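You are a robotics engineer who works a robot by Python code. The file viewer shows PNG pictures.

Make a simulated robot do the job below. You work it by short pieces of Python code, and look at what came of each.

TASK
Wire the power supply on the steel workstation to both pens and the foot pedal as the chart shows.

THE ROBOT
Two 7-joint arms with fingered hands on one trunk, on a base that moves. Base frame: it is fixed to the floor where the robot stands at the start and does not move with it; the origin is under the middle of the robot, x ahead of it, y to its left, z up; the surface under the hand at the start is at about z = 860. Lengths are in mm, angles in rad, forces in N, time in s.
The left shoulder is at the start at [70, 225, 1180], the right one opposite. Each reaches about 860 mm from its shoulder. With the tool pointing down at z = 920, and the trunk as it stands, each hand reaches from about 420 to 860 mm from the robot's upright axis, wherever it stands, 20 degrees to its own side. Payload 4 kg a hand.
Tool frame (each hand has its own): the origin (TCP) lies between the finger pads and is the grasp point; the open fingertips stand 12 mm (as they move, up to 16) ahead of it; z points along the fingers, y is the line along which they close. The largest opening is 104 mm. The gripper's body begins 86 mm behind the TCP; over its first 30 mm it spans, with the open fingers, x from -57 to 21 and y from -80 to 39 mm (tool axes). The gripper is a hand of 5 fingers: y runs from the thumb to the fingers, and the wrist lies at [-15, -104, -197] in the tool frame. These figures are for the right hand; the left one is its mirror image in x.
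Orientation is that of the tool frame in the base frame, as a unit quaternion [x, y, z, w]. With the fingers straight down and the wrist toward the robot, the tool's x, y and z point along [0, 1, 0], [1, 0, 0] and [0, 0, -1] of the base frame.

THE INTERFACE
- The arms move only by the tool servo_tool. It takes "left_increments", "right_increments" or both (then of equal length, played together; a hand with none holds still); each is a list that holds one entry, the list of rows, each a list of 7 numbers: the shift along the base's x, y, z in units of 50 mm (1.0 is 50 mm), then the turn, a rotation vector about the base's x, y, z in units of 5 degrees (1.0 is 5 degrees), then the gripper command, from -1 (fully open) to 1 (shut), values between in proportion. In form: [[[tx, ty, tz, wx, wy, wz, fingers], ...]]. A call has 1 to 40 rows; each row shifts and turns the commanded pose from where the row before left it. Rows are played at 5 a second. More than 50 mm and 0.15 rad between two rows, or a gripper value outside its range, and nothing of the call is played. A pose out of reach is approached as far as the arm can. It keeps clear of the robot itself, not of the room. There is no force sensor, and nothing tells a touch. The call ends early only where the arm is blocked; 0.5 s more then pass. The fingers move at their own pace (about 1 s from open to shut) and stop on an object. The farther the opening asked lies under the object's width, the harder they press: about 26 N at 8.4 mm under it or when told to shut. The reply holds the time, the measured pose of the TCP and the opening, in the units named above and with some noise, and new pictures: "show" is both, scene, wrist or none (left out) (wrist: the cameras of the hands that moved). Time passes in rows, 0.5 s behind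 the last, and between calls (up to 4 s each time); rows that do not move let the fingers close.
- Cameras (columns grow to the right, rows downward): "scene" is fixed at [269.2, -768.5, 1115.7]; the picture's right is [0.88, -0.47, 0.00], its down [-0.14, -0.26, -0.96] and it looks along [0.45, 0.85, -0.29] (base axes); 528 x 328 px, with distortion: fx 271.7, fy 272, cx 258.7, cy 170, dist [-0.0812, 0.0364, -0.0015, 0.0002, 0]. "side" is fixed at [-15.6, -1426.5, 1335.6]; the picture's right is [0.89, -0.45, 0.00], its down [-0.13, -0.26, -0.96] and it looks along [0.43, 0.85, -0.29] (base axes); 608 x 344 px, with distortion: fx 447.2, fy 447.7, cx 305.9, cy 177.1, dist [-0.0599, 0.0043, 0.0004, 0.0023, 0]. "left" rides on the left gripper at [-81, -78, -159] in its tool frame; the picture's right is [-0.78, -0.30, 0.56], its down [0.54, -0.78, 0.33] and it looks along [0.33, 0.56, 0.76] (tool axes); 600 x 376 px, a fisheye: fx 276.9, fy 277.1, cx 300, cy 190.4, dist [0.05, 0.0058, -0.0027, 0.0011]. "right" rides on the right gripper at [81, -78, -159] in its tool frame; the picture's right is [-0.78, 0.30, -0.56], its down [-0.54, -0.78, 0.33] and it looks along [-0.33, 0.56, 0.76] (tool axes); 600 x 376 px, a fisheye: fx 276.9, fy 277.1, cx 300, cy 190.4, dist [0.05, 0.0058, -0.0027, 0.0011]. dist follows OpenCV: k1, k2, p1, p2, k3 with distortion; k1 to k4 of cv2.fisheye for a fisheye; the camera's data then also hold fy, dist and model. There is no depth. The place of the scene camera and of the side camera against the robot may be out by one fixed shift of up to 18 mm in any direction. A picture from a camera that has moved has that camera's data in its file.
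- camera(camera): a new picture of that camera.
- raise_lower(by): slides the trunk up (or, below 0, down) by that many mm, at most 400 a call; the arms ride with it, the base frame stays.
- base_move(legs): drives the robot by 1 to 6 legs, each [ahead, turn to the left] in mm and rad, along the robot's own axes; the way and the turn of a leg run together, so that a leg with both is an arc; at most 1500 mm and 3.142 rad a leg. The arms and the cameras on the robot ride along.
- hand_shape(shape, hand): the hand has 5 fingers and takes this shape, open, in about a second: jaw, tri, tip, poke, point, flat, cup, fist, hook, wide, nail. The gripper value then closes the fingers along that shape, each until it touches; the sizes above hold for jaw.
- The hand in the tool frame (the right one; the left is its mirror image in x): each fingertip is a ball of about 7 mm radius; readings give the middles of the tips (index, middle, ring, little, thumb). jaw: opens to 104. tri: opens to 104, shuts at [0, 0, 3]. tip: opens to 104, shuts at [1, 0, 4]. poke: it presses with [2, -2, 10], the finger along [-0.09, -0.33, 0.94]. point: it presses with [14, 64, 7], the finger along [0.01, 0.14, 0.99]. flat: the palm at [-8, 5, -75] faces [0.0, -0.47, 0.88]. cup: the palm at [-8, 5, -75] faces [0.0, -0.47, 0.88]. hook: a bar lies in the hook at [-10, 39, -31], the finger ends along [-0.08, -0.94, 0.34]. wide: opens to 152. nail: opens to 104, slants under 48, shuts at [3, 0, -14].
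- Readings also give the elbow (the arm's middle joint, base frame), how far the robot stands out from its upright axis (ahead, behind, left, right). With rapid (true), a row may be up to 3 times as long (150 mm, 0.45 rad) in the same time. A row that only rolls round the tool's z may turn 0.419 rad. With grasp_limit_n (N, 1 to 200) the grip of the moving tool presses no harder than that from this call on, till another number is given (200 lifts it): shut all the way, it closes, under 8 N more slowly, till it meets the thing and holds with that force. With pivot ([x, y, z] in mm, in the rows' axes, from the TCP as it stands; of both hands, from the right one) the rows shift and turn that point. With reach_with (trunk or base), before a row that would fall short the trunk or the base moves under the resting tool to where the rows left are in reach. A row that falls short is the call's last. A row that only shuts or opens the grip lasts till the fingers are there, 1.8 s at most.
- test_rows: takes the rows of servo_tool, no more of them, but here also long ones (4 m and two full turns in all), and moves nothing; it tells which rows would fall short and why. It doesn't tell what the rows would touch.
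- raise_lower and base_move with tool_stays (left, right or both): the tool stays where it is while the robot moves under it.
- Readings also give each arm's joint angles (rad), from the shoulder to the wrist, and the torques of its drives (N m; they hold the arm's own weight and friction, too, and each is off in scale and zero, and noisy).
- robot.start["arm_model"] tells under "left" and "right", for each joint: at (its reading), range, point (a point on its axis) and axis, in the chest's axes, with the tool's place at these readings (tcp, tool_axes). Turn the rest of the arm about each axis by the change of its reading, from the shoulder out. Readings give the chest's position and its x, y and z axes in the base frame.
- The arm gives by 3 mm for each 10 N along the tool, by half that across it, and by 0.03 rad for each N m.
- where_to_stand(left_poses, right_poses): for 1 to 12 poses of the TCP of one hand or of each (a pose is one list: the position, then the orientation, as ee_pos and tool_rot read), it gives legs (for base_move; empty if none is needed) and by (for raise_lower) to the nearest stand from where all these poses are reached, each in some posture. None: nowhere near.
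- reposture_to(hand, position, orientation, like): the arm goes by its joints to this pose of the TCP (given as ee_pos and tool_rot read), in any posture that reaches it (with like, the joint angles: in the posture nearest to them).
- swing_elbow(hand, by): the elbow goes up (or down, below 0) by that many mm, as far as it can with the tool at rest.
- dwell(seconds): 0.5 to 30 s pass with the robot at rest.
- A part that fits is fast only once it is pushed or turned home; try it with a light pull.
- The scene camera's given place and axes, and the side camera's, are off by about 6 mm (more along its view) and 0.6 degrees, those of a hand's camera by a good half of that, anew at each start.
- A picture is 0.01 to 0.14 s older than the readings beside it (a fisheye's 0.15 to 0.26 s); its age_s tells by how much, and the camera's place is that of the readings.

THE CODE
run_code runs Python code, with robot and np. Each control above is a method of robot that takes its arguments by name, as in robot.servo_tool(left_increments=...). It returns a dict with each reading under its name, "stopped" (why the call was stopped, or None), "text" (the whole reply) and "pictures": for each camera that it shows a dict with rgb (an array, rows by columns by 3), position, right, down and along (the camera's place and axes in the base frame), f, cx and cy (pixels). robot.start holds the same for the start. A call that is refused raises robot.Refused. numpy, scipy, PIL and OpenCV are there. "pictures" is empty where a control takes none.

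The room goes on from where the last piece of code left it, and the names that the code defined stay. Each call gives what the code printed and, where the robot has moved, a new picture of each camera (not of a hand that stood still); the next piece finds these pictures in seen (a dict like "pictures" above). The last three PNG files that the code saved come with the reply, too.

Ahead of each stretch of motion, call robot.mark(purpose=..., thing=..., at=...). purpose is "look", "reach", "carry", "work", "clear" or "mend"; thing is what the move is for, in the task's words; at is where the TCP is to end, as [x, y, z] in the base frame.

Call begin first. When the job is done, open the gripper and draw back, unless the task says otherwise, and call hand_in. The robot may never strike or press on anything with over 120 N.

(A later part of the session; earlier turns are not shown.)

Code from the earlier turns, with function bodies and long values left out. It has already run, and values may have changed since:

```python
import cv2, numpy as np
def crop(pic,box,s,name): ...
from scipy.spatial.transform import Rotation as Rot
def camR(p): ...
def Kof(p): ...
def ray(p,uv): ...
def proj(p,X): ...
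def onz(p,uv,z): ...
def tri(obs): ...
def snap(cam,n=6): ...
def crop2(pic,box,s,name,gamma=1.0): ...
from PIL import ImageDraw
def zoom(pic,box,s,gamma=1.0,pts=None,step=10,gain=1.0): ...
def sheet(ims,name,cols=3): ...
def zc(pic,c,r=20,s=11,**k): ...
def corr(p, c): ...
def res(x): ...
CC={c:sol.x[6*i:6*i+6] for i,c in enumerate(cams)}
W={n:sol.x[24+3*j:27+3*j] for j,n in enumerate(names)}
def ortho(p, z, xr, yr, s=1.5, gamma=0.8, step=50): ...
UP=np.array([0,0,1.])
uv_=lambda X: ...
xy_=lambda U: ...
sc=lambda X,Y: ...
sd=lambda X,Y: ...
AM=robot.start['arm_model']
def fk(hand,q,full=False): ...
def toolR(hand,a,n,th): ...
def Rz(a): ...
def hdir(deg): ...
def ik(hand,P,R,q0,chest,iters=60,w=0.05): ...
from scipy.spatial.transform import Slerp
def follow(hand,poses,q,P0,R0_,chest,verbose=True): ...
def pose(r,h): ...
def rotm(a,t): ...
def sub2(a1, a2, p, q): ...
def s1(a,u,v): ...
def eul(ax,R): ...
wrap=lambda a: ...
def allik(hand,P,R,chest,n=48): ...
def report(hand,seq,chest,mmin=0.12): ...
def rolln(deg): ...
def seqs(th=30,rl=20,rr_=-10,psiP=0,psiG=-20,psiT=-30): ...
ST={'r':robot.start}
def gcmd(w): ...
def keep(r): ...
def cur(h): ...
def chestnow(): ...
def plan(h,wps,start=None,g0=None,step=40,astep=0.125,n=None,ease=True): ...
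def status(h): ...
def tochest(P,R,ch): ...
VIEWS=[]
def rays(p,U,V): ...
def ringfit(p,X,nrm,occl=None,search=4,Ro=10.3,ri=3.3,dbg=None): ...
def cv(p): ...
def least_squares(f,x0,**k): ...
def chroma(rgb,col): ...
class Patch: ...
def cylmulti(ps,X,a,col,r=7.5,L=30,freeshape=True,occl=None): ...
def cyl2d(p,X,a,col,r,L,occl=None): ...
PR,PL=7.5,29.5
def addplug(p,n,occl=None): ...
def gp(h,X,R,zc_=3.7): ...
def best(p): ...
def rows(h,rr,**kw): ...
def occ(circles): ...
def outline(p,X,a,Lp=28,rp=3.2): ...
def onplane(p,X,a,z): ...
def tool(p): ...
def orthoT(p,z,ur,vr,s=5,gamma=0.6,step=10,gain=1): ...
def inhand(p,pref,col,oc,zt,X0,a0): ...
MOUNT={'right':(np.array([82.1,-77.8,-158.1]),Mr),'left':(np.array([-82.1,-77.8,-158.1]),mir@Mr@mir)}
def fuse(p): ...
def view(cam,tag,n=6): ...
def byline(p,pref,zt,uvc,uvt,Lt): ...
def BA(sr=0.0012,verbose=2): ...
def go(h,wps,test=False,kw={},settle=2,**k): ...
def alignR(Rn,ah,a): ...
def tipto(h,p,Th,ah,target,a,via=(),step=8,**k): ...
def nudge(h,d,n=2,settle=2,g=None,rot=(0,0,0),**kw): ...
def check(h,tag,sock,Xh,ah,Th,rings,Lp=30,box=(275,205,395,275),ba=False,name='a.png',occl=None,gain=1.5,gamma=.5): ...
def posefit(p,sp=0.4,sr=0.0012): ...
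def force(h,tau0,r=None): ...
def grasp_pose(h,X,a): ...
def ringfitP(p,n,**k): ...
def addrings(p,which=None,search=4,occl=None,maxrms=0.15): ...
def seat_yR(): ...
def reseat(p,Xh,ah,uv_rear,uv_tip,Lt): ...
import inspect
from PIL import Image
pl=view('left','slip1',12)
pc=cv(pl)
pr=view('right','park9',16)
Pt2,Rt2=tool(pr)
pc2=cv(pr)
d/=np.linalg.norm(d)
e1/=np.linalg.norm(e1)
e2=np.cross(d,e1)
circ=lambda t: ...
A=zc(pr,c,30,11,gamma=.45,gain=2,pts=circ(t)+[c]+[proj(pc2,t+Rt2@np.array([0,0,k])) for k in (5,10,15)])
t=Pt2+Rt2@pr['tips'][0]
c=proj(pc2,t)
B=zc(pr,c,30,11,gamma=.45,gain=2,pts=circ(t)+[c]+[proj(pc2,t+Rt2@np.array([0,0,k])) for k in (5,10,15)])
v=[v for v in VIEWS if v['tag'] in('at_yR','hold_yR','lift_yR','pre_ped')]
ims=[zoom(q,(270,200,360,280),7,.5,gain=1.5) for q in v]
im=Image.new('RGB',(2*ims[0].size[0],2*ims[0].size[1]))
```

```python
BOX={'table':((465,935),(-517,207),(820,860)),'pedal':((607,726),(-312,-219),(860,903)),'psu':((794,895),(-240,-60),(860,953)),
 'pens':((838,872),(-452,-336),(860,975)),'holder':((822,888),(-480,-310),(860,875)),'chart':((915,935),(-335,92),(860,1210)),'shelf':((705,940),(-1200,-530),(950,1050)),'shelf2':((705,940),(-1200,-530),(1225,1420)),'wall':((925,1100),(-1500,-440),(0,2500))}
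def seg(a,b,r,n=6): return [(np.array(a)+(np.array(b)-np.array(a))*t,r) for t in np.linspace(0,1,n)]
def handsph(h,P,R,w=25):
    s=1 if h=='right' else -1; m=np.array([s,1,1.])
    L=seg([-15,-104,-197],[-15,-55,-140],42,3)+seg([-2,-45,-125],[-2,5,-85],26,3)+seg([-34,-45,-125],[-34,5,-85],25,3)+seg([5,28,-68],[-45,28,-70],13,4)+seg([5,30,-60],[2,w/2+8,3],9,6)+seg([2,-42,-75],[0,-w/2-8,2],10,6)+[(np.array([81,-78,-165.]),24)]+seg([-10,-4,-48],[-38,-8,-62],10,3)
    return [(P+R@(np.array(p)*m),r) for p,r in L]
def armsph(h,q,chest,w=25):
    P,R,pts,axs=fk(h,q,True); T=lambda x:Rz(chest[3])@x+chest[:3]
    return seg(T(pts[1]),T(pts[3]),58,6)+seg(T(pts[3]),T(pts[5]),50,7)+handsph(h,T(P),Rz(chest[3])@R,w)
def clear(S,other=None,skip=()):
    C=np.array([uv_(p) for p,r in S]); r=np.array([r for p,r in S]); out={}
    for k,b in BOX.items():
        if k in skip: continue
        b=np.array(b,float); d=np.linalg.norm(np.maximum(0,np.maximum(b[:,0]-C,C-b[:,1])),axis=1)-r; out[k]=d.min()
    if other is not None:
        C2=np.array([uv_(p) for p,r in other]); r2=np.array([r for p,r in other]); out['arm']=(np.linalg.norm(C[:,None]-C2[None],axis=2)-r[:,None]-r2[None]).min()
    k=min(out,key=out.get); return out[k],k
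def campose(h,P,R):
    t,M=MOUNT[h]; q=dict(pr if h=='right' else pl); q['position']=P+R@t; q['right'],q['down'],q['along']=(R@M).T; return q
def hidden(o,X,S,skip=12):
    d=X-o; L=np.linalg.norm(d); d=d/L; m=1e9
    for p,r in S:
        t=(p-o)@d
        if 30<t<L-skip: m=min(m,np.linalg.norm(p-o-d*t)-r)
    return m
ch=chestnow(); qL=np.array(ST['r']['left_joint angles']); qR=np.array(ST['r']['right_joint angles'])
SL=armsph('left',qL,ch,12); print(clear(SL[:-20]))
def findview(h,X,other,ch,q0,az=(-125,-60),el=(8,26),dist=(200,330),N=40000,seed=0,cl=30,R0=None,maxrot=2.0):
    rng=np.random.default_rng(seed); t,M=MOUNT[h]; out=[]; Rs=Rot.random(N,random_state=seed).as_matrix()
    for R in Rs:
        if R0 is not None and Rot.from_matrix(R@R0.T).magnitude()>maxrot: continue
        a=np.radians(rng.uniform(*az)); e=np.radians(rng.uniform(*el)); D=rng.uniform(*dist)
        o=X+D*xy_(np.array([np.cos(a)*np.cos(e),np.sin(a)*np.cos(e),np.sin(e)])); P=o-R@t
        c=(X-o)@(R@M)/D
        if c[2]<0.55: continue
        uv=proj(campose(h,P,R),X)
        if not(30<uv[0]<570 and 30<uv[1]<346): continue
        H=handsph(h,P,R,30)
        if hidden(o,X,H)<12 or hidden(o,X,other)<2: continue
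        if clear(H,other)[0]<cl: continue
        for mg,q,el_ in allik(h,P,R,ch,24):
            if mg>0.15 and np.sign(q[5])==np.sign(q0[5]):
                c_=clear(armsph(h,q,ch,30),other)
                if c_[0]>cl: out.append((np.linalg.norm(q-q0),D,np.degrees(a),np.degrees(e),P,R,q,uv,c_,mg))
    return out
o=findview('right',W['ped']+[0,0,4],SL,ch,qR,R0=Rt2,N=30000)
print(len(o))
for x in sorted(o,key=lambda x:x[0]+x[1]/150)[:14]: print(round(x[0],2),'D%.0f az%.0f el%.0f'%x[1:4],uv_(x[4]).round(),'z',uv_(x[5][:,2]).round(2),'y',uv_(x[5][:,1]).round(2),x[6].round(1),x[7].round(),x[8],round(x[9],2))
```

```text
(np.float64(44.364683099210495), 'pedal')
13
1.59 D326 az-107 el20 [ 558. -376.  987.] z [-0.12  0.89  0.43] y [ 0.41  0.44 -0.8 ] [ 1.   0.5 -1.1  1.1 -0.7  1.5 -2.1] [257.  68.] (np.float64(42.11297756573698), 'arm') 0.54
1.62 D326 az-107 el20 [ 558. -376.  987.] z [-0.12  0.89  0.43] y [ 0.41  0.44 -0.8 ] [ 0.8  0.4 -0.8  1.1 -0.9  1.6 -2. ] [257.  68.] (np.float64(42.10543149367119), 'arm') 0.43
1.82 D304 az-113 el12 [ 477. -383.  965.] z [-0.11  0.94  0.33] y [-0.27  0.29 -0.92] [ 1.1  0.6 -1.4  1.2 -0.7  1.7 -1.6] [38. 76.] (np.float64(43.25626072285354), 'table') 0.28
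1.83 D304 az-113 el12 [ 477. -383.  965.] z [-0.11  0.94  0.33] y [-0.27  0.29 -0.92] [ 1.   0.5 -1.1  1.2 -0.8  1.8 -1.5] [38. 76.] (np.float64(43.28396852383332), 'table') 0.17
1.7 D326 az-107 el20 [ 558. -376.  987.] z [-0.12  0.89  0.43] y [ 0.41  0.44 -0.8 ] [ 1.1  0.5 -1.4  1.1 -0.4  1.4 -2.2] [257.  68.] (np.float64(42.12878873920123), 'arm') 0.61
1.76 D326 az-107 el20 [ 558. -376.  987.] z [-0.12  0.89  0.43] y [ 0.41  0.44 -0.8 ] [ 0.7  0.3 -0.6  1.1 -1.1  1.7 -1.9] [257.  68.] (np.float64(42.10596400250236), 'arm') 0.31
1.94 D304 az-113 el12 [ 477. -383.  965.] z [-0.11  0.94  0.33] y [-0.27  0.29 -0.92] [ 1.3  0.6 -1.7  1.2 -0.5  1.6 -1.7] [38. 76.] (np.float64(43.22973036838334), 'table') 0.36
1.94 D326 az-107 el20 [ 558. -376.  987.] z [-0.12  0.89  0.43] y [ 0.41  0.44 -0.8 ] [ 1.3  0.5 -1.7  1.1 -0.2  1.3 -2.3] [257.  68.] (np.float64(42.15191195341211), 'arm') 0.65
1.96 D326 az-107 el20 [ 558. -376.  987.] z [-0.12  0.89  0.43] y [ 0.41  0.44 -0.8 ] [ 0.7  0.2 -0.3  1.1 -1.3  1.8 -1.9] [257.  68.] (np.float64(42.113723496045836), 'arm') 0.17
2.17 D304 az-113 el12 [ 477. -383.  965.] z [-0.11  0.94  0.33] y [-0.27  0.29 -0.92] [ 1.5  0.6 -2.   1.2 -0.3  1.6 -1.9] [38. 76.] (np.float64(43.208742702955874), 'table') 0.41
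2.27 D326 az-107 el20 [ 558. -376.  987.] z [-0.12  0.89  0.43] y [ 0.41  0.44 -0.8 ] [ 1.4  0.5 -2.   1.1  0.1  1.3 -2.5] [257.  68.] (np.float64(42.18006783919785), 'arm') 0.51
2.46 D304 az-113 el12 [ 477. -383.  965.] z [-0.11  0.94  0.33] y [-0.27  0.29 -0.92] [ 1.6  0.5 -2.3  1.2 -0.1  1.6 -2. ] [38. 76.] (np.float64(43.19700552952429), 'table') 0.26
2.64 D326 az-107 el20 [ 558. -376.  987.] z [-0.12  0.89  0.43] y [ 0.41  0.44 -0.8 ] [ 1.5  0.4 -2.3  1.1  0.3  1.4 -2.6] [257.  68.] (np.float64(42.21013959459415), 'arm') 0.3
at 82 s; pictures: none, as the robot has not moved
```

```python
import time
def viewcost(h,q,X,other,ch,q0,azt,cl=28,eltgt=16):
    m=AM[h]; lo,hi=np.array(m['range']).T; mg=np.min(np.minimum(q-lo,hi-q))
    P,R=fk(h,q); P=Rz(ch[3])@P+ch[:3]; R=Rz(ch[3])@R; cp=campose(h,P,R); o=cp['position']; d=uv_(o-X); D=np.linalg.norm(d)
    az=np.degrees(np.arctan2(d[1],d[0])); el=np.degrees(np.arcsin(d[2]/D)); uv=proj(cp,X)
    S=armsph(h,q,ch,30); c=clear(S,other); H=S[13:]
    pen=max(0,.2-mg)*50+max(0,cl-c[0])*.3+max(0,12-hidden(o,X,H))*.2+max(0,4-hidden(o,X,other))*.2+max(0,abs(uv[0]-300)-255)*.05+max(0,abs(uv[1]-188)-150)*.05+max(0,abs(el-eltgt)-7)*.3
    return pen+D/70+abs(wrap(np.radians(az-azt)))*1.5+0.6*np.linalg.norm(q-q0),(P,R,D,az,el,uv,c,mg,pen)
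def refine(h,q,X,other,ch,q0,azt,it=1500,seed=0,**k):
    rng=np.random.default_rng(seed); b,inf=viewcost(h,q,X,other,ch,q0,azt,**k)
    for i in range(it):
        q2=q+rng.normal(size=7)*rng.choice([.01,.03,.08]); c,inf2=viewcost(h,q2,X,other,ch,q0,azt,**k)
        if c<b+0.03*rng.exponential()*(1-i/it): b,q,inf=c,q2,inf2
    return b,q,inf
t0=time.time(); X=W['ped']+[0,0,4]; sol=[]
for k,q in enumerate([o[0][6],o[5][6],qR]):
    b,q,inf=refine('right',q.copy(),X,SL,ch,qR,-85,it=2500,seed=k); sol.append((b,q,inf)); P,R=inf[:2]
    print(round(b,2),q.round(2),uv_(P).round(),'z',uv_(R[:,2]).round(2),'y',uv_(R[:,1]).round(2),'D%.0f az%.0f el%.0f'%inf[2:5],inf[5].round(),inf[6],round(inf[7],2),round(inf[8],2),time.time()-t0)
```

```text
5.7 [ 0.95  0.42 -1.12  1.1  -0.69  1.48 -2.11] [ 562. -350.  973.] z [-0.17  0.88  0.45] y [ 0.38  0.47 -0.79] D290 az-107 el19 [251.  59.] (np.float64(28.00357119999498), 'arm') 0.52 0.0 11.657172679901123
5.74 [ 1.38  0.37 -1.98  1.03 -0.03  1.43 -2.27] [ 566. -345.  966.] z [-0.13  0.89  0.43] y [ 0.17  0.45 -0.88] D271 az-103 el17 [207.  65.] (np.float64(28.143574840056125), 'arm') 0.58 0.0 19.46748447418213
6.24 [ 1.06  0.74 -1.29  1.57 -0.97  1.38 -1.8 ] [ 470. -364.  936.] z [-0.16  0.99  0.03] y [ 0.21  0.06 -0.98] D314 az-122 el22 [96. 43.] (np.float64(27.842893985694452), 'table') 0.63 0.05 29.42266011238098
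at 82 s; pictures: none, as the robot has not moved
```

```python
t0=time.time()
o2=findview('right',X,SL,ch,qR,R0=Rt2,N=40000,az=(-115,-40),el=(20,42),dist=(220,380),seed=3,cl=25,maxrot=2.2)
print(len(o2),time.time()-t0); seenP=[]
for x in sorted(o2,key=lambda x:x[0]*.6+x[1]/70):
    if any(np.allclose(x[4],p_) for p_ in seenP): continue
    seenP.append(x[4]); print(round(x[0],2),'D%.0f az%.0f el%.0f'%x[1:4],uv_(x[4]).round(),'z',uv_(x[5][:,2]).round(2),'y',uv_(x[5][:,1]).round(2),x[6].round(1),x[7].round(),x[8],round(x[9],2))
    if len(seenP)>9: break
# how well does the model tell the occlusion in the picture
for az in range(-130,-30,10): print(az,[int(hidden(X+300*xy_(np.array([np.cos(np.radians(az))*np.cos(np.radians(e)),np.sin(np.radians(az))*np.cos(np.radians(e)),np.sin(np.radians(e))])),X,SL,skip=3)) for e in (10,20,25,30,35,40)])
```

```text
104 9.862850904464722
2.33 D283 az-103 el20 [ 531. -371. 1031.] z [-0.07  0.92  0.39] y [-0.43  0.32 -0.84] [ 1.4  0.4 -1.7  1.  -0.3  1.8 -1.5] [84. 45.] (np.float64(31.750436802633992), 'shelf') 0.19
1.75 D333 az-106 el20 [ 559. -384. 1009.] z [-0.21  0.83  0.52] y [ 0.47  0.55 -0.69] [ 0.9  0.4 -0.8  1.  -0.8  1.7 -2.1] [301.  52.] (np.float64(38.16070397154586), 'arm') 0.35
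1.54 D346 az-107 el23 [ 546. -438.  917.] z [ 0.07  0.95 -0.31] y [-0.02 -0.31 -0.95] [ 1.3  0.6 -1.4  1.4 -1.2  1.4 -1.5] [ 89. 236.] (np.float64(25.02718283613956), 'table') 0.61
1.72 D340 az-106 el23 [ 617. -385. 1108.] z [0.08 0.56 0.82] y [ 0.59  0.64 -0.49] [ 0.8  0.4 -0.9  1.3 -0.4  1.1 -2. ] [437.  54.] (np.float64(45.06615048362747), 'arm') 0.81
1.76 D351 az-113 el20 [ 625. -406.  929.] z [ 0.64  0.76 -0.07] y [ 0.05 -0.13 -0.99] [ 1.   0.7 -1.2  1.6 -1.5  0.9 -0.9] [243. 270.] (np.float64(27.753198084323913), 'table') 0.9
1.33 D372 az-115 el22 [ 547. -420.  937.] z [ 0.28  0.95 -0.12] y [ 0.16 -0.17 -0.97] [ 1.   0.7 -1.1  1.6 -1.3  1.2 -1.4] [151. 206.] (np.float64(35.77758743813422), 'table') 0.77
1.64 D363 az-110 el22 [ 574. -390. 1059.] z [-0.13  0.75  0.65] y [ 0.7   0.53 -0.47] [ 0.8  0.4 -0.8  1.2 -0.5  1.3 -2.3] [394.  84.] (np.float64(49.02639589125667), 'arm') 0.66
1.85 D356 az-109 el22 [ 630. -392.  989.] z [0.61 0.79 0.08] y [-0.1   0.18 -0.98] [ 1.1  0.6 -1.1  1.5 -1.1  1.1 -0.9] [257. 195.] (np.float64(43.41561383501809), 'arm') 0.95
1.62 D367 az-114 el25 [ 636. -396. 1128.] z [0.17 0.54 0.82] y [ 0.88  0.29 -0.37] [ 0.6  0.3 -0.7  1.5 -0.5  0.7 -2.2] [503. 145.] (np.float64(62.55110783005871), 'arm') 0.75
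1.37 D378 az-111 el25 [ 536. -432.  959.] z [ 0.08  0.99 -0.1 ] y [ 0.17 -0.11 -0.98] [ 1.1  0.7 -1.1  1.4 -1.2  1.5 -1.6] [139. 165.] (np.float64(58.0771768491511), 'table') 0.54
-130 [8, 8, 7, 0, -6, -11]
-120 [8, 7, 4, -2, -10, -7]
-110 [6, 4, 2, -1, -6, -6]
-100 [4, 2, 0, -2, -5, -6]
-90 [3, 0, 0, -3, -6, -8]
-80 [1, -1, -2, -4, -5, -5]
-70 [1, -2, -3, -5, -7, -8]
-60 [1, -1, -3, -4, -5, -6]
-50 [2, 0, -1, -2, -3, -3]
-40 [4, 2, 1, 0, 0, 0]
at 82 s; pictures: none, as the robot has not moved
```

```python
b,qv,inf=refine('right',sol[0][1].copy(),X,SL,ch,qR,-95,it=3000,seed=5,cl=38,eltgt=12); Pv,Rv=inf[:2]
print(round(b,2),qv.round(2),uv_(Pv).round(),'z',uv_(Rv[:,2]).round(2),'y',uv_(Rv[:,1]).round(2),'D%.0f az%.0f el%.0f'%inf[2:5],inf[5].round(),inf[6],round(inf[7],2),round(inf[8],2))
def pathcheck(h,wps,other,w=30,skip=(),start=None,q0=None,ch=None,every=1,**k):
    ch=chestnow() if ch is None else ch
    rr=plan(h,wps,start=start,**k); P,R=start if start is not None else cur(h); q=np.array(ST['r'][h+'_joint angles']) if q0 is None else q0; out=[]
    for i,r in enumerate(rr):
        P=P+np.array(r[:3])*50; R=Rot.from_rotvec(np.radians(5)*np.array(r[3:6])).as_matrix()@R
        o=allik(h,P,R,ch,72)
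        if not o: out.append((i,'no ik')); continue
        mg,q,el=min(o,key=lambda x:np.linalg.norm(x[1]-q)+3*max(0,.2-x[0])); c=clear(armsph(h,q,ch,w),other,skip)
        out.append((i,int(c[0]),c[1],round(float(mg),2)))
    print(out[::every]); return q
Pm=xy_(np.array([500,-480,1010.])); Rm=Slerp([0,1],Rot.from_matrix([Rt2,Rv]))(0.65).as_matrix()
wps=[(Pm,Rm,gcmd(30)),(Pv,Rv,gcmd(30))]
print(pathcheck('right',wps,SL)); go('right',wps,test=True)
```

```text
5.7 [ 1.01  0.48 -1.21  1.14 -0.63  1.43 -2.  ] [ 564. -366.  979.] z [-0.07  0.9   0.43] y [ 0.31  0.43 -0.85] D310 az-106 el18 [235.  74.] (np.float64(38.23956825713742), 'table') 0.57 0.0
[(0, 238, 'table', 0.61), (1, 224, 'table', 0.64), (2, 208, 'table', 0.68), (3, 190, 'table', 0.71), (4, 174, 'table', 0.73), (5, 159, 'table', 0.75), (6, 147, 'table', 0.77), (7, 137, 'table', 0.79), (8, 124, 'table', 0.79), (9, 103, 'table', 0.76), (10, 84, 'table', 0.74), (11, 71, 'table', 0.72), (12, 60, 'table', 0.7), (13, 49, 'table', 0.68), (14, 41, 'table', 0.65), (15, 38, 'table', 0.64)]
[ 1.16  0.51 -1.5   1.14 -0.4   1.36 -2.13]
18 every row is in reach
right fingertips at the last pose, as now bent (base frame): [[661.0, -152.0, 932.0], [646.0, -154.0, 926.0], [631.0, -161.0, 919.0], [623.0, -181.0, 908.0], [636.0, -213.0, 1029.0]]
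at 82 s; pictures: scene, side
```

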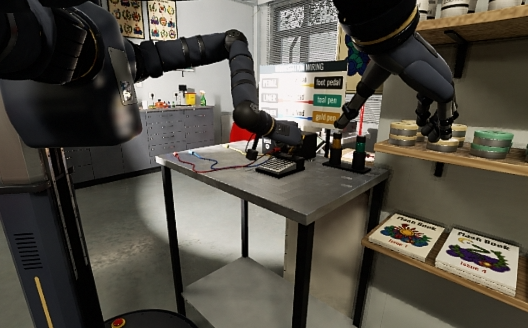

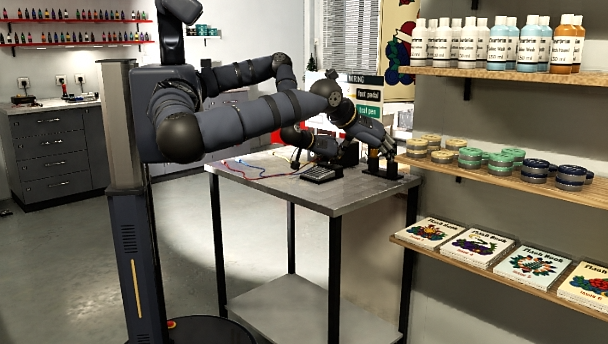

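```python
P,R=cur('left')
robot.mark(purpose='mend',thing='stand up the slipped yellow plug and pinch it again',at=[float(x) for x in P+xy_(np.array([2.5,7.5,0]))])
nudge('left',[2.5,7.5,0],n=4,settle=3)
pl=view('left','slip2',12); print(pl['tips'][[0,4]])
zoom(pl,(260,205,360,285),13,.45,gain=2.2).save('a.png')
```

```text
left uv [ 709.81 -262.27  922.9 ] w 8.3 q [ 1.83  0.25 -2.33  1.95 -2.48  1.6  -1.86] elb [ 649.  -63. 1251.] chest z 1182.6 t 83.8
[[ -0.9  12.1   3.7]
 [ -0.6 -12.9   2.8]]
at 84 s; pictures: scene, left, side, a.png
```

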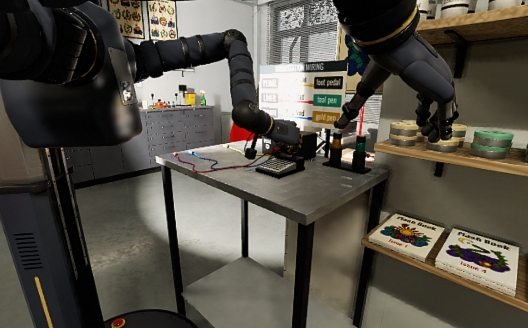

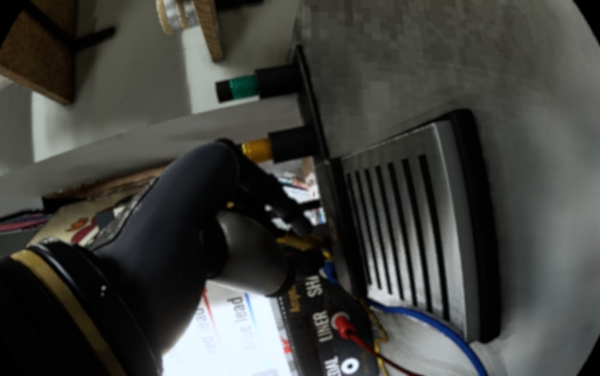

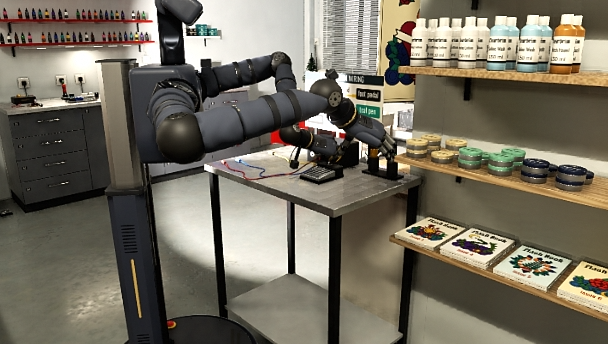

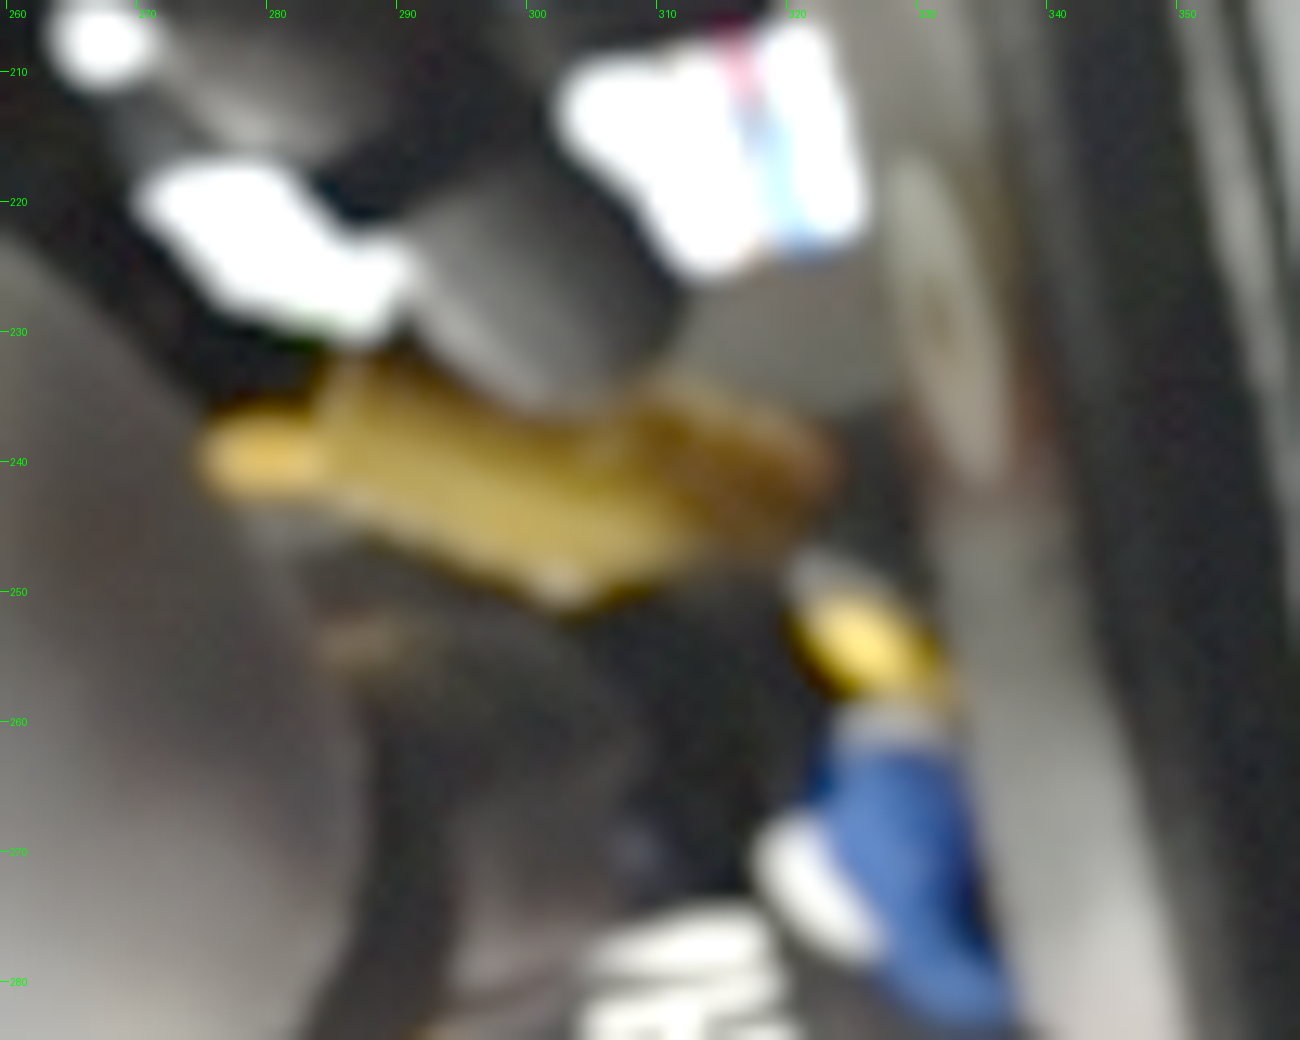

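```python
robot.mark(purpose='look',thing='yellow cord plug and the foot pedal socket, from the side',at=[float(x) for x in Pv])
keep(robot.hand_shape(shape='tip',hand='right'))
ch=chestnow(); SL=armsph('left',np.array(ST['r']['left_joint angles']),ch,12)
pathcheck('right',wps,SL,every=3)
go('right',wps,settle=3); status('left')
pr=view('right','side1',12); pl=view('left','slip3',12)
c=proj(cv(pr),W['ped']); print(c)
zoom(pr,(c[0]-70,max(0,c[1]-70),c[0]+70,c[1]+50),8,.55,gain=1.6,pts=[c]).save('a.png')
zoom(pl,(260,205,360,285),10,.45,gain=2.2).save('b.png')
```

```text
[(0, 238, 'table', 0.61), (3, 190, 'table', 0.71), (6, 147, 'table', 0.77), (9, 103, 'table', 0.76), (12, 60, 'table', 0.7), (15, 38, 'table', 0.64)]
right uv [ 565.21 -366.01  978.8 ] w 29.5 q [ 0.94  0.45 -1.05  1.13 -0.76  1.49 -1.94] elb [ 223. -554. 1011.] chest z 1182.6 t 88.7
  miss [ 1.23  0.23 -0.06] [ 0.24  0.15 -0.04]
left uv [ 709.84 -262.17  922.7 ] w 8.3 q [ 1.83  0.25 -2.33  1.95 -2.48  1.6  -1.86] elb [ 649.  -63. 1251.] chest z 1182.6 t 88.7
[236.71  72.61]
at 89 s; pictures: scene, right, side, a.png, b.png
```

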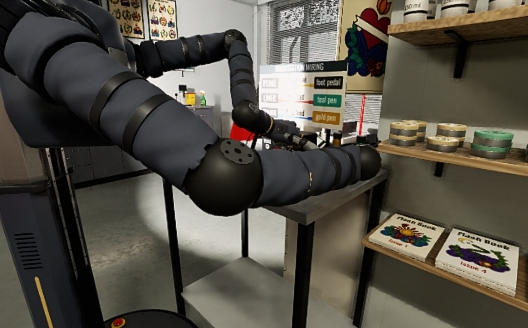

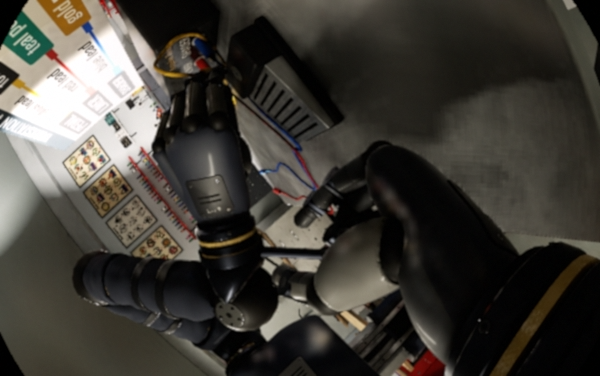

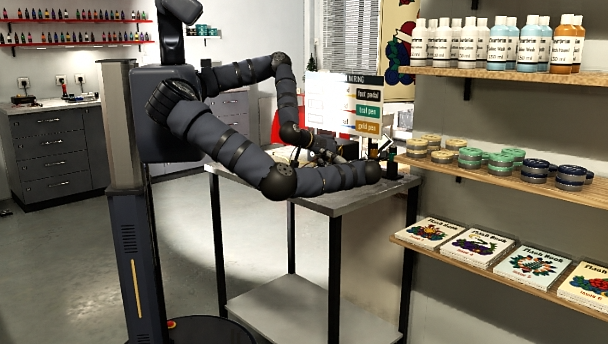

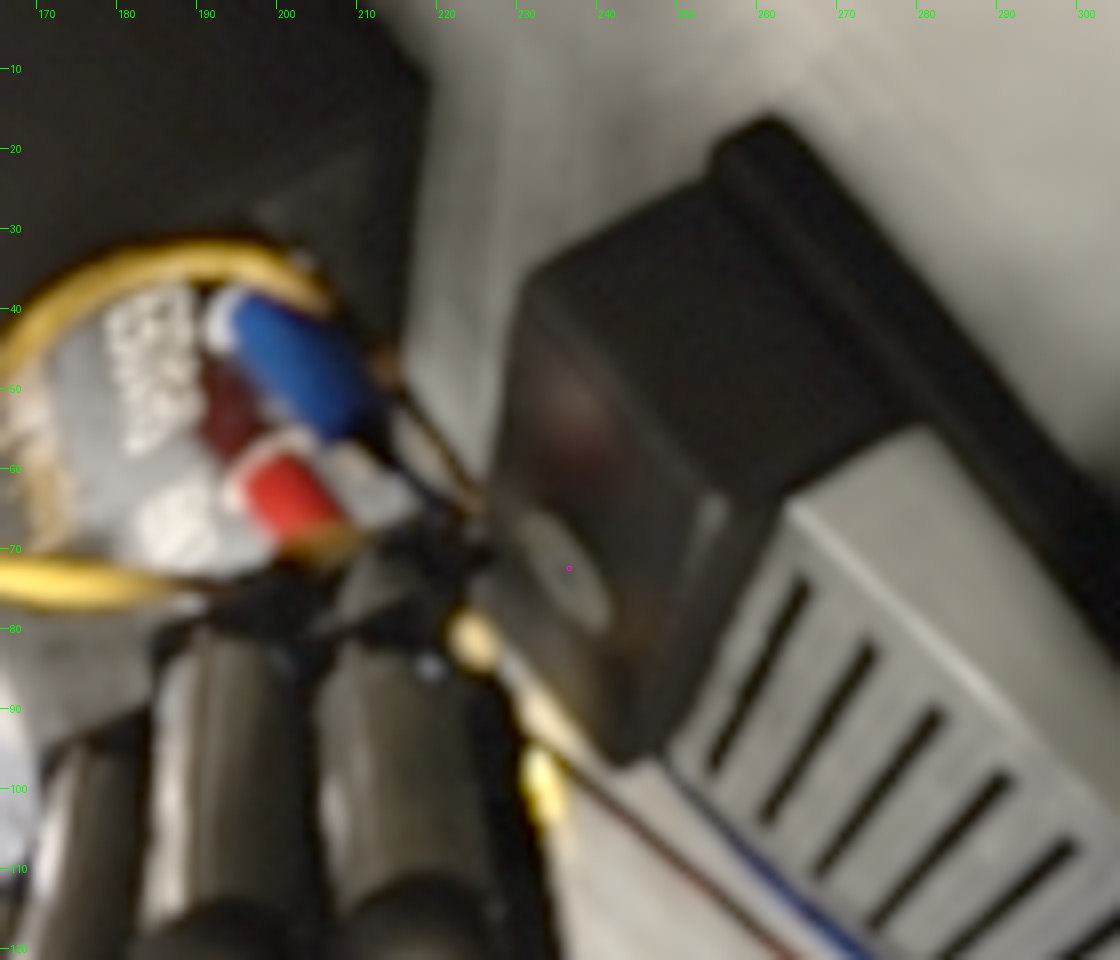

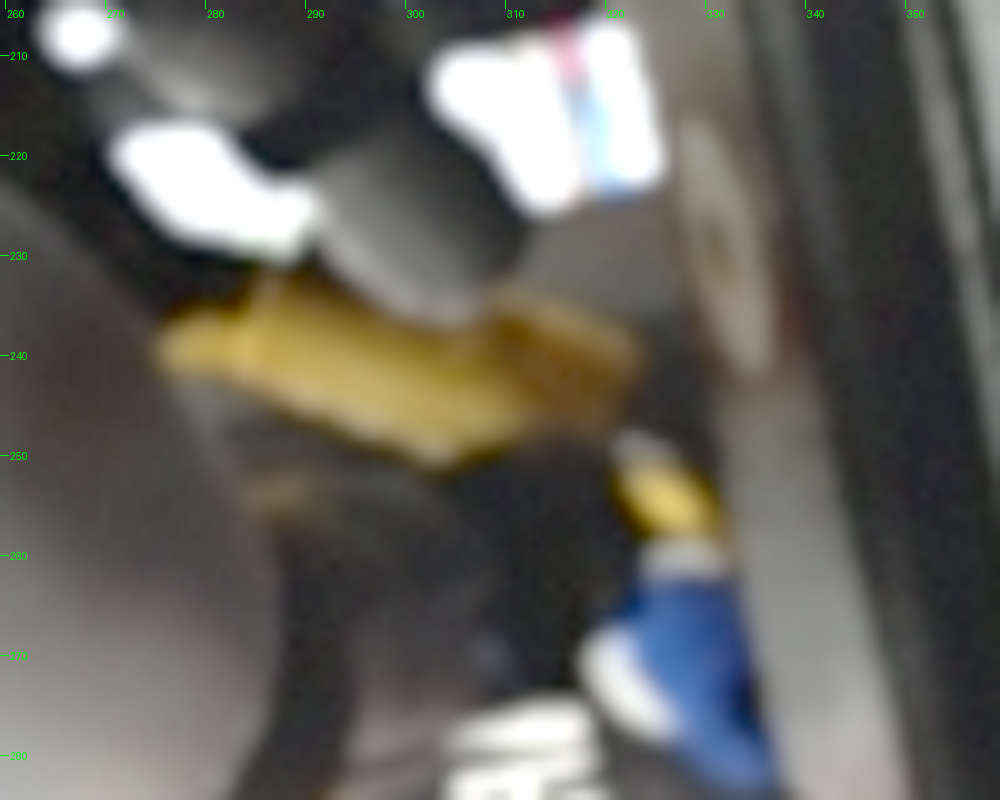

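```python
def upview(p,X,half=(45,40),s=8,gamma=.5,gain=1.6,pts=None,up=UP):
    """picture redrawn on the upright plane through X that faces the camera; axes in mm"""
    pc=cv(p); d=X-pc['position']; d/=np.linalg.norm(d); e1=np.cross(d,up); e1/=np.linalg.norm(e1); e2=np.cross(e1,d)
    xs=np.arange(-half[0]*s,half[0]*s)/s; ys=-np.arange(-half[1]*s,half[1]*s)/s; A,B=np.meshgrid(xs,ys)
    uv=proj(pc,(X+A[...,None]*e1+B[...,None]*e2).reshape(-1,3)).reshape(*A.shape,2).astype(np.float32)
    a=cv2.remap(np.asarray(p['rgb'],np.float32),uv[...,0],uv[...,1],cv2.INTER_CUBIC); a=255*np.clip(a*gain/255,0,1)**gamma
    im=Image.fromarray(a.astype(np.uint8)); dr=ImageDraw.Draw(im)
    for x in range(-(half[0]//10)*10,half[0],10): x_=(x+half[0])*s; dr.line([x_,0,x_,8],fill=(0,255,0)); dr.text((x_+2,8),str(x),fill=(0,255,0))
    for y in range(-(half[1]//10)*10,half[1],10): y_=(half[1]-y)*s; dr.line([0,y_,8,y_],fill=(0,255,0)); dr.text((10,y_-5),str(y),fill=(0,255,0))
    for Q in ([] if pts is None else pts):
        v=Q-pc['position']; v=pc['position']+v*((X-pc['position'])@d)/(v@d)-X; x_=(v@e1+half[0])*s; y_=(half[1]-v@e2)*s; dr.ellipse([x_-1.5,y_-1.5,x_+1.5,y_+1.5],outline=(255,0,255))
    p['uvw']=(X,e1,e2); return im
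def upix(p,x,y): X,e1,e2=p['uvw']; return proj(cv(p),X+x*e1+y*e2)
def side2(ims,name='a.png'):
    im=Image.new('RGB',(sum(i.size[0] for i in ims),max(i.size[1] for i in ims))); x=0
    for i in ims: im.paste(i,(x,0)); x+=i.size[0]
    im.save(name)
addrings(pr,['ped'],maxrms=.25); addrings(pl,['ped'],maxrms=.25); posefit(pl); posefit(pr,sp=1.0)
Pt,Rt=tool(pl); tp=[Pt+Rt@t for t in pl['tips'][[0,4]]]
C0=W['ped']+xy_(np.array([10,8,20.]))
side2([upview(pl,C0,(35,40),9,gain=2.2,pts=tp+[W['ped']]),upview(pr,C0,(40,40),9,gain=2.2,pts=tp+[W['ped']])])
```

```text
right side1 ped [236.09  73.44] [-0.62  0.82] rms 0.113 
left slip3 ped [331.07 227.86] [-0.88 -0.96] rms 0.629 REJ
dv [ 0.26 -0.39 -0.9 ] [-0.01  0.01 -0.01] cost 0.6
at 89 s; pictures: a.png
```

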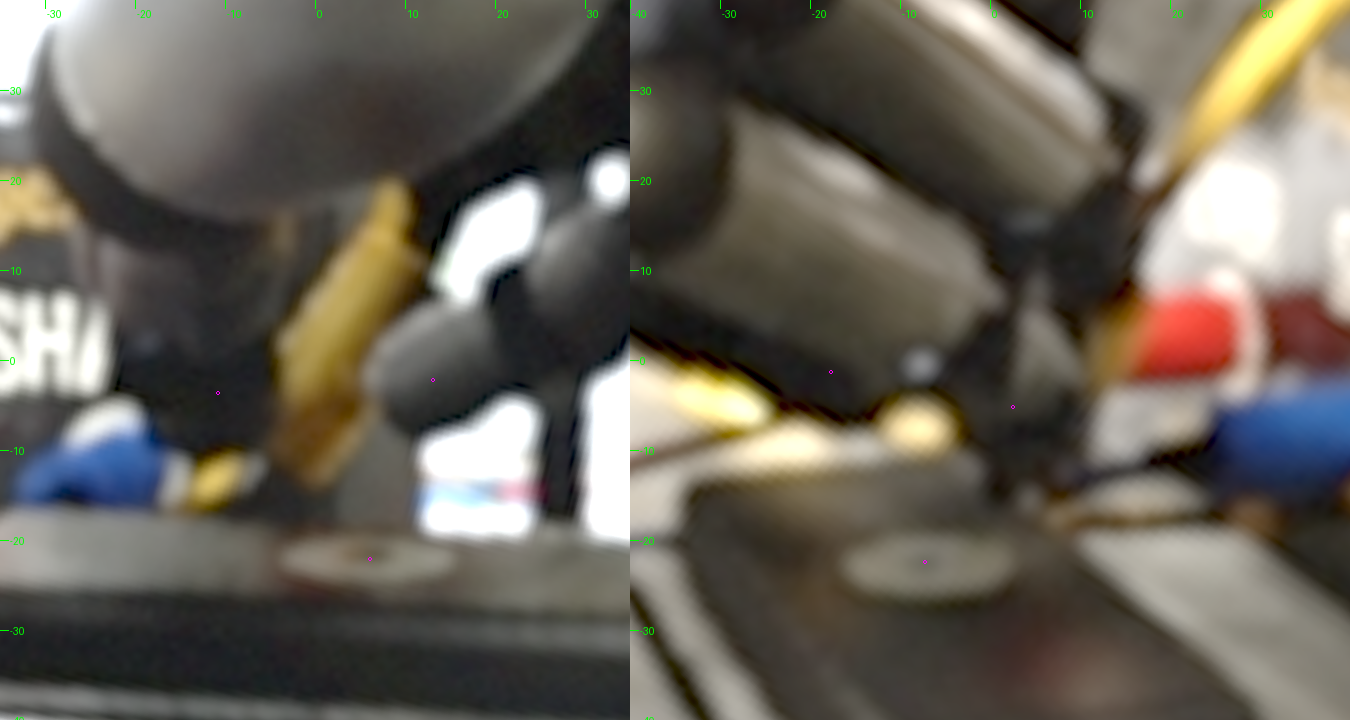

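```python
def planeof(p,q1,q2):
    o,d1=ray(cv(p),upix(p,*q1)); _,d2=ray(cv(p),upix(p,*q2)); n=np.cross(d1,d2); return o,n/np.linalg.norm(n)
def axis2(pa,a1,a2,pb,b1,b2):
    oa,na=planeof(pa,a1,a2); ob,nb=planeof(pb,b1,b2); Q=[]
    for q in (a1,a2):
        o,d=ray(cv(pa),upix(pa,*q)); Q.append(o+d*((ob-o)@nb)/(d@nb))
    return Q
def cylpts(X,a,Lp=8.5,n=20):
    e1=np.cross(a,[.3,.5,.1]); e1/=np.linalg.norm(e1); e2=np.cross(a,e1); cs=[np.cos(t)*e1+np.sin(t)*e2 for t in np.linspace(0,2*np.pi,n,endpoint=False)]
    return [X+a*s+c*r for s,r in((-PL/2,7.2),(PL/2,7.2),(PL/2+Lp,3.15)) for c in cs]
Qf,Qr=axis2(pl,(-4.6,-8.5),(7.3,12.3),pr,(6,1),(11,9.5)); a=(Qf-Qr)/np.linalg.norm(Qf-Qr); Xc=(Qf+Qr)/2
print(uv_(Qf),uv_(Qr),np.linalg.norm(Qf-Qr),uv_(a),'centre',uv_(Xc),'tip',uv_(Xc+a*23.25))
print('tips',[uv_(t) for t in tp],[(np.linalg.norm(np.cross(t-Xc,a)).round(1),((t-Xc)@a).round(1)) for t in tp])
pts=cylpts(Xc,a)+tp
side2([upview(pl,C0,(28,30),12,gain=3,pts=pts),upview(pr,C0,(28,30),12,gain=3,pts=pts)])
side2([upview(pl,C0,(28,30),12,gain=4,gamma=.6),upview(pr,C0,(28,30),12,gain=4,gamma=.6)],'b.png')
upview(pr,C0+xy_(np.array([25,0,10.])),(70,60),7,gain=1.6).save('c.png')
```

```text
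[ 724.45 -251.74  912.96] [ 732.03 -262.72  933.99] 24.90226660697698 [-0.3   0.44 -0.84] centre [ 728.24 -257.23  923.47] tip [ 721.17 -246.97  903.84]
tips [array([ 719.71, -270.63,  920.49]), array([ 704.94, -250.44,  920.48])] [(np.float64(16.1), np.float64(-0.8)), (np.float64(21.0), np.float64(12.6))]
at 89 s; pictures: a.png, b.png, c.png
```

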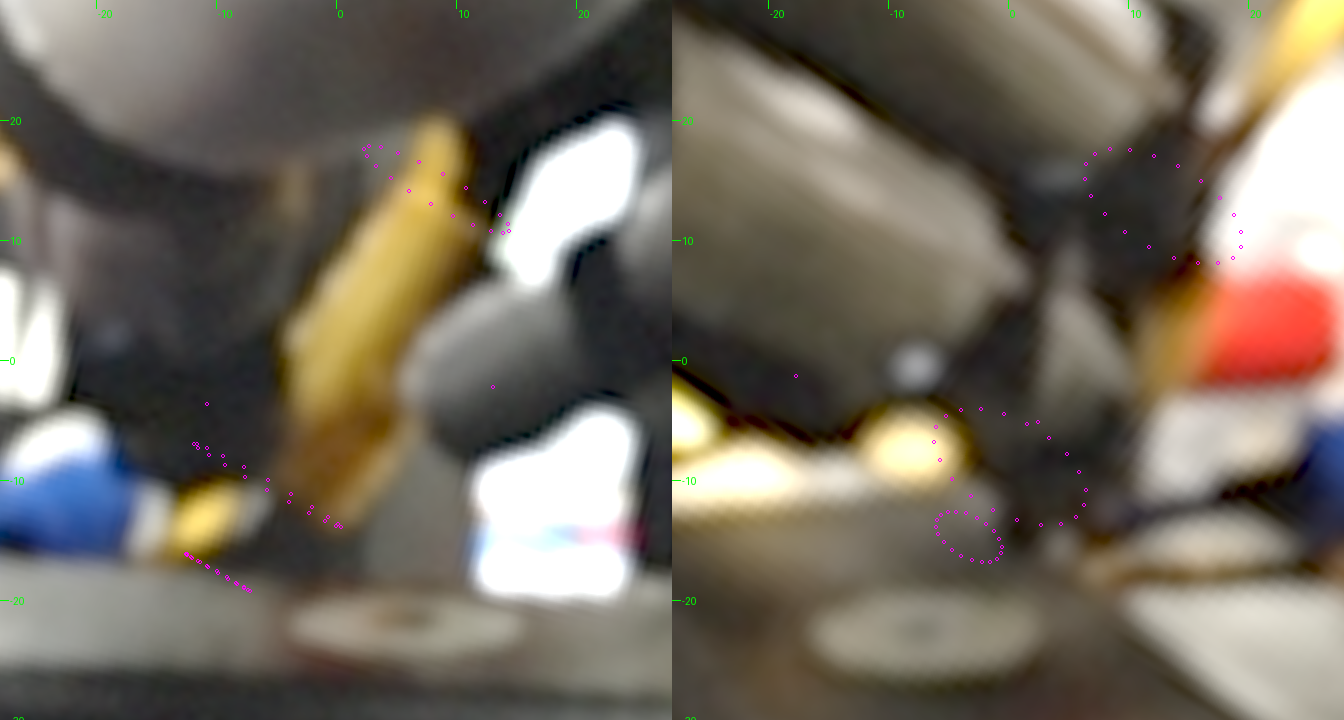

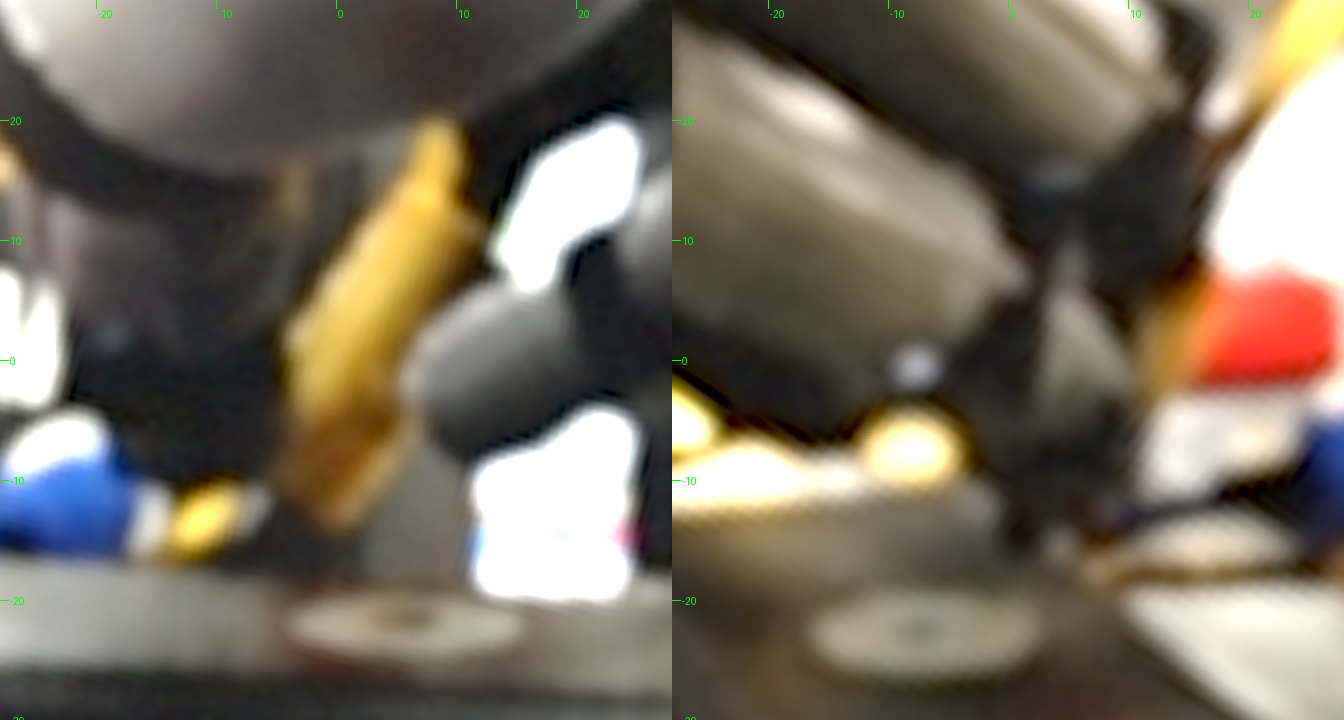

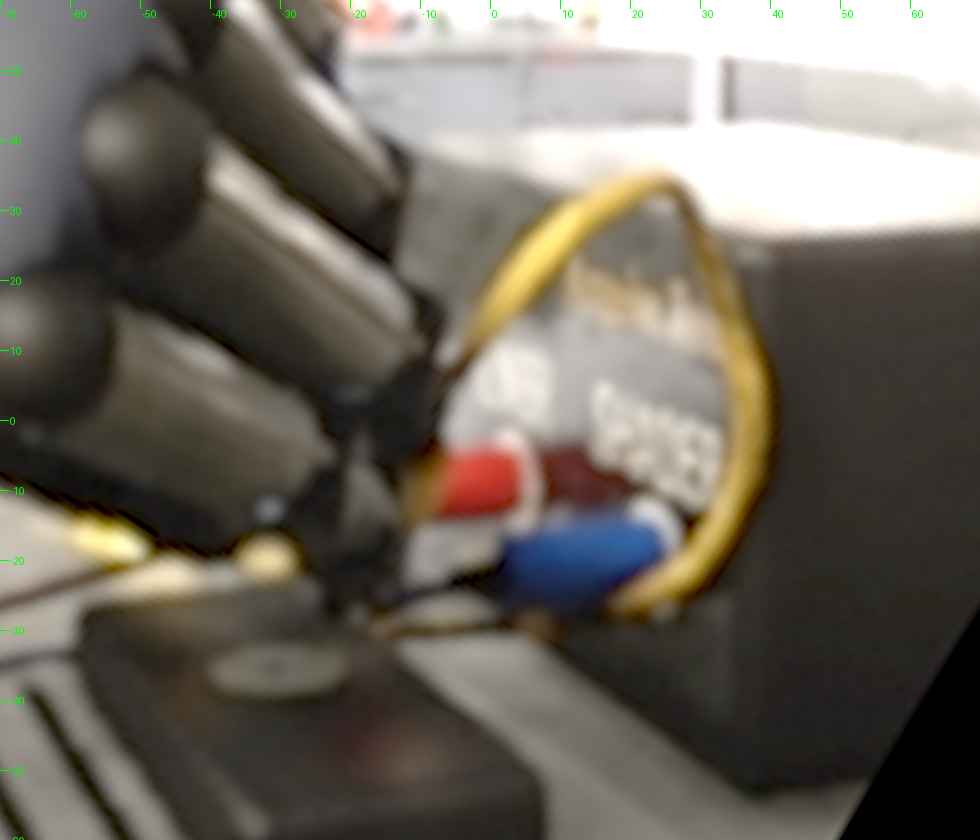

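```python
Pt,Rt=tool(pl)
for sg in (1,-1):
    R2=Rt@Rot.from_rotvec([0,0,sg*np.radians(22)]).as_matrix(); print(sg,R2[:,1]@a)
R2=min([Rt@Rot.from_rotvec([0,0,sg*np.radians(22)]).as_matrix() for sg in (1,-1)],key=lambda R:abs(R[:,1]@a))
n2=R2[:,2]-a*(a@R2[:,2]); n2/=np.linalg.norm(n2); MID=np.array([-0.8,-0.8,3.3])
P1=Xc-a*1.5-n2*11-R2@MID; print(uv_(Pt),uv_(P1),uv_(n2))
SR=armsph('right',np.array(ST['r']['right_joint angles']),chestnow(),30)
pathcheck('left',[(P1,R2,gcmd(26))],SR,w=26,skip=('pedal',),n=6)
pathcheck('left',[(P1+n2*14,R2,gcmd(26))],SR,w=26,skip=(),n=3)
print(np.linalg.norm(np.array([p_ for p_,r_ in handsph('left',P1,R2)])[:,None]-np.array([p_ for p_,r_ in SR])[None],axis=2).min())
go('left',[(P1,R2,gcmd(26))],test=True,n=6)
```

```text
1 -0.2680296273006204
-1 -0.773467196415675
[ 710.68 -262.07  922.98] [ 716.89 -263.11  929.18] [ 0.94  0.28 -0.2 ]
[(0, 45, 'arm', 0.25), (1, 49, 'arm', 0.24), (2, 50, 'table', 0.24), (3, 50, 'table', 0.24), (4, 50, 'table', 0.23), (5, 51, 'table', 0.23)]
[(0, 7, 'pedal', 0.24), (1, 7, 'pedal', 0.24), (2, 9, 'pedal', 0.23)]
95.39245938816977
8 every row is in reach
left fingertips at the last pose, as now bent (base frame): [[772.0, -49.0, 922.0], [742.0, -68.0, 963.0], [745.0, -67.0, 981.0], [749.0, -68.0, 995.0], [757.0, -31.0, 930.0]]
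at 89 s; pictures: scene, side
```

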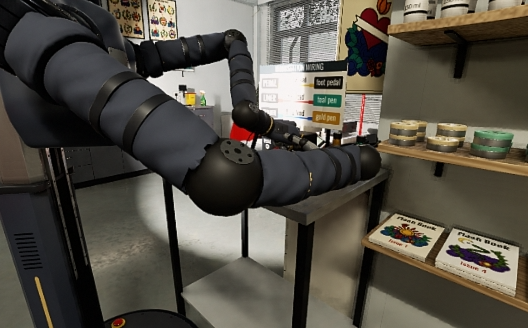

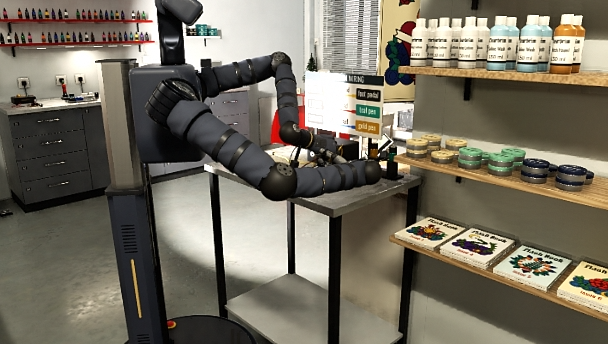

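```python
robot.mark(purpose='mend',thing='take the slipped yellow plug again, deeper in the fingers',at=[float(x) for x in P1+n2*14])
go('left',[(P1,R2,gcmd(26))],start=(Pt,Rt),n=6,settle=3)
def two(C,tagn,half=(35,35),s=9,gl=2.2,gr=2.5,pts=(),sock='ped',fit=True,name='a.png',main='left'):
    pl=view('left','L'+tagn,12); pr=view('right','R'+tagn,12)
    if fit:
        addrings(pl,[sock],maxrms=.2); addrings(pr,[sock],maxrms=.2); posefit(pl,sp=.4 if main=='left' else 1); posefit(pr,sp=1.0 if main=='left' else .4)
    pm=pl if main=='left' else pr
    Pt,Rt=tool(pm); tp=[Pt+Rt@t for t in pm['tips'][[0,4]]]; pp=tp+[W[sock]]+list(pts)
    side2([upview(pl,C,half,s,gain=gl,pts=pp),upview(pr,C,half,s,gain=gr,pts=pp)],name); print('tips',[uv_(t) for t in tp])
    return pl,pr,tp
pl,pr,tp=two(C0,'slip4',pts=cylpts(Xc,a))
```

```text
left uv [ 717.39 -262.79  927.5 ] w 23.9 q [ 1.91  0.33 -2.3   1.94 -2.33  1.33 -2.29] elb [ 656.  -33. 1277.] chest z 1182.9 t 90.6
  miss [ 0.49  0.32 -1.68] [-0.18  0.14  0.06]
left Lslip4 ped [336.27 219.75] [0.03 0.19] rms 0.151 
right Rslip4 ped [236.42  73.76] [-0.23  1.08] rms 0.115 
dv [-0.02 -0.12 -0.05] [-0. -0.  0.] cost 0.1
dv [ 0.69 -0.46 -0.73] [-0.01  0.   -0.01] cost 0.6
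tips [array([ 726.89, -280.13,  918.97]), array([ 712.5 , -244.12,  931.04])]
at 91 s; pictures: scene, left, side, a.png
```

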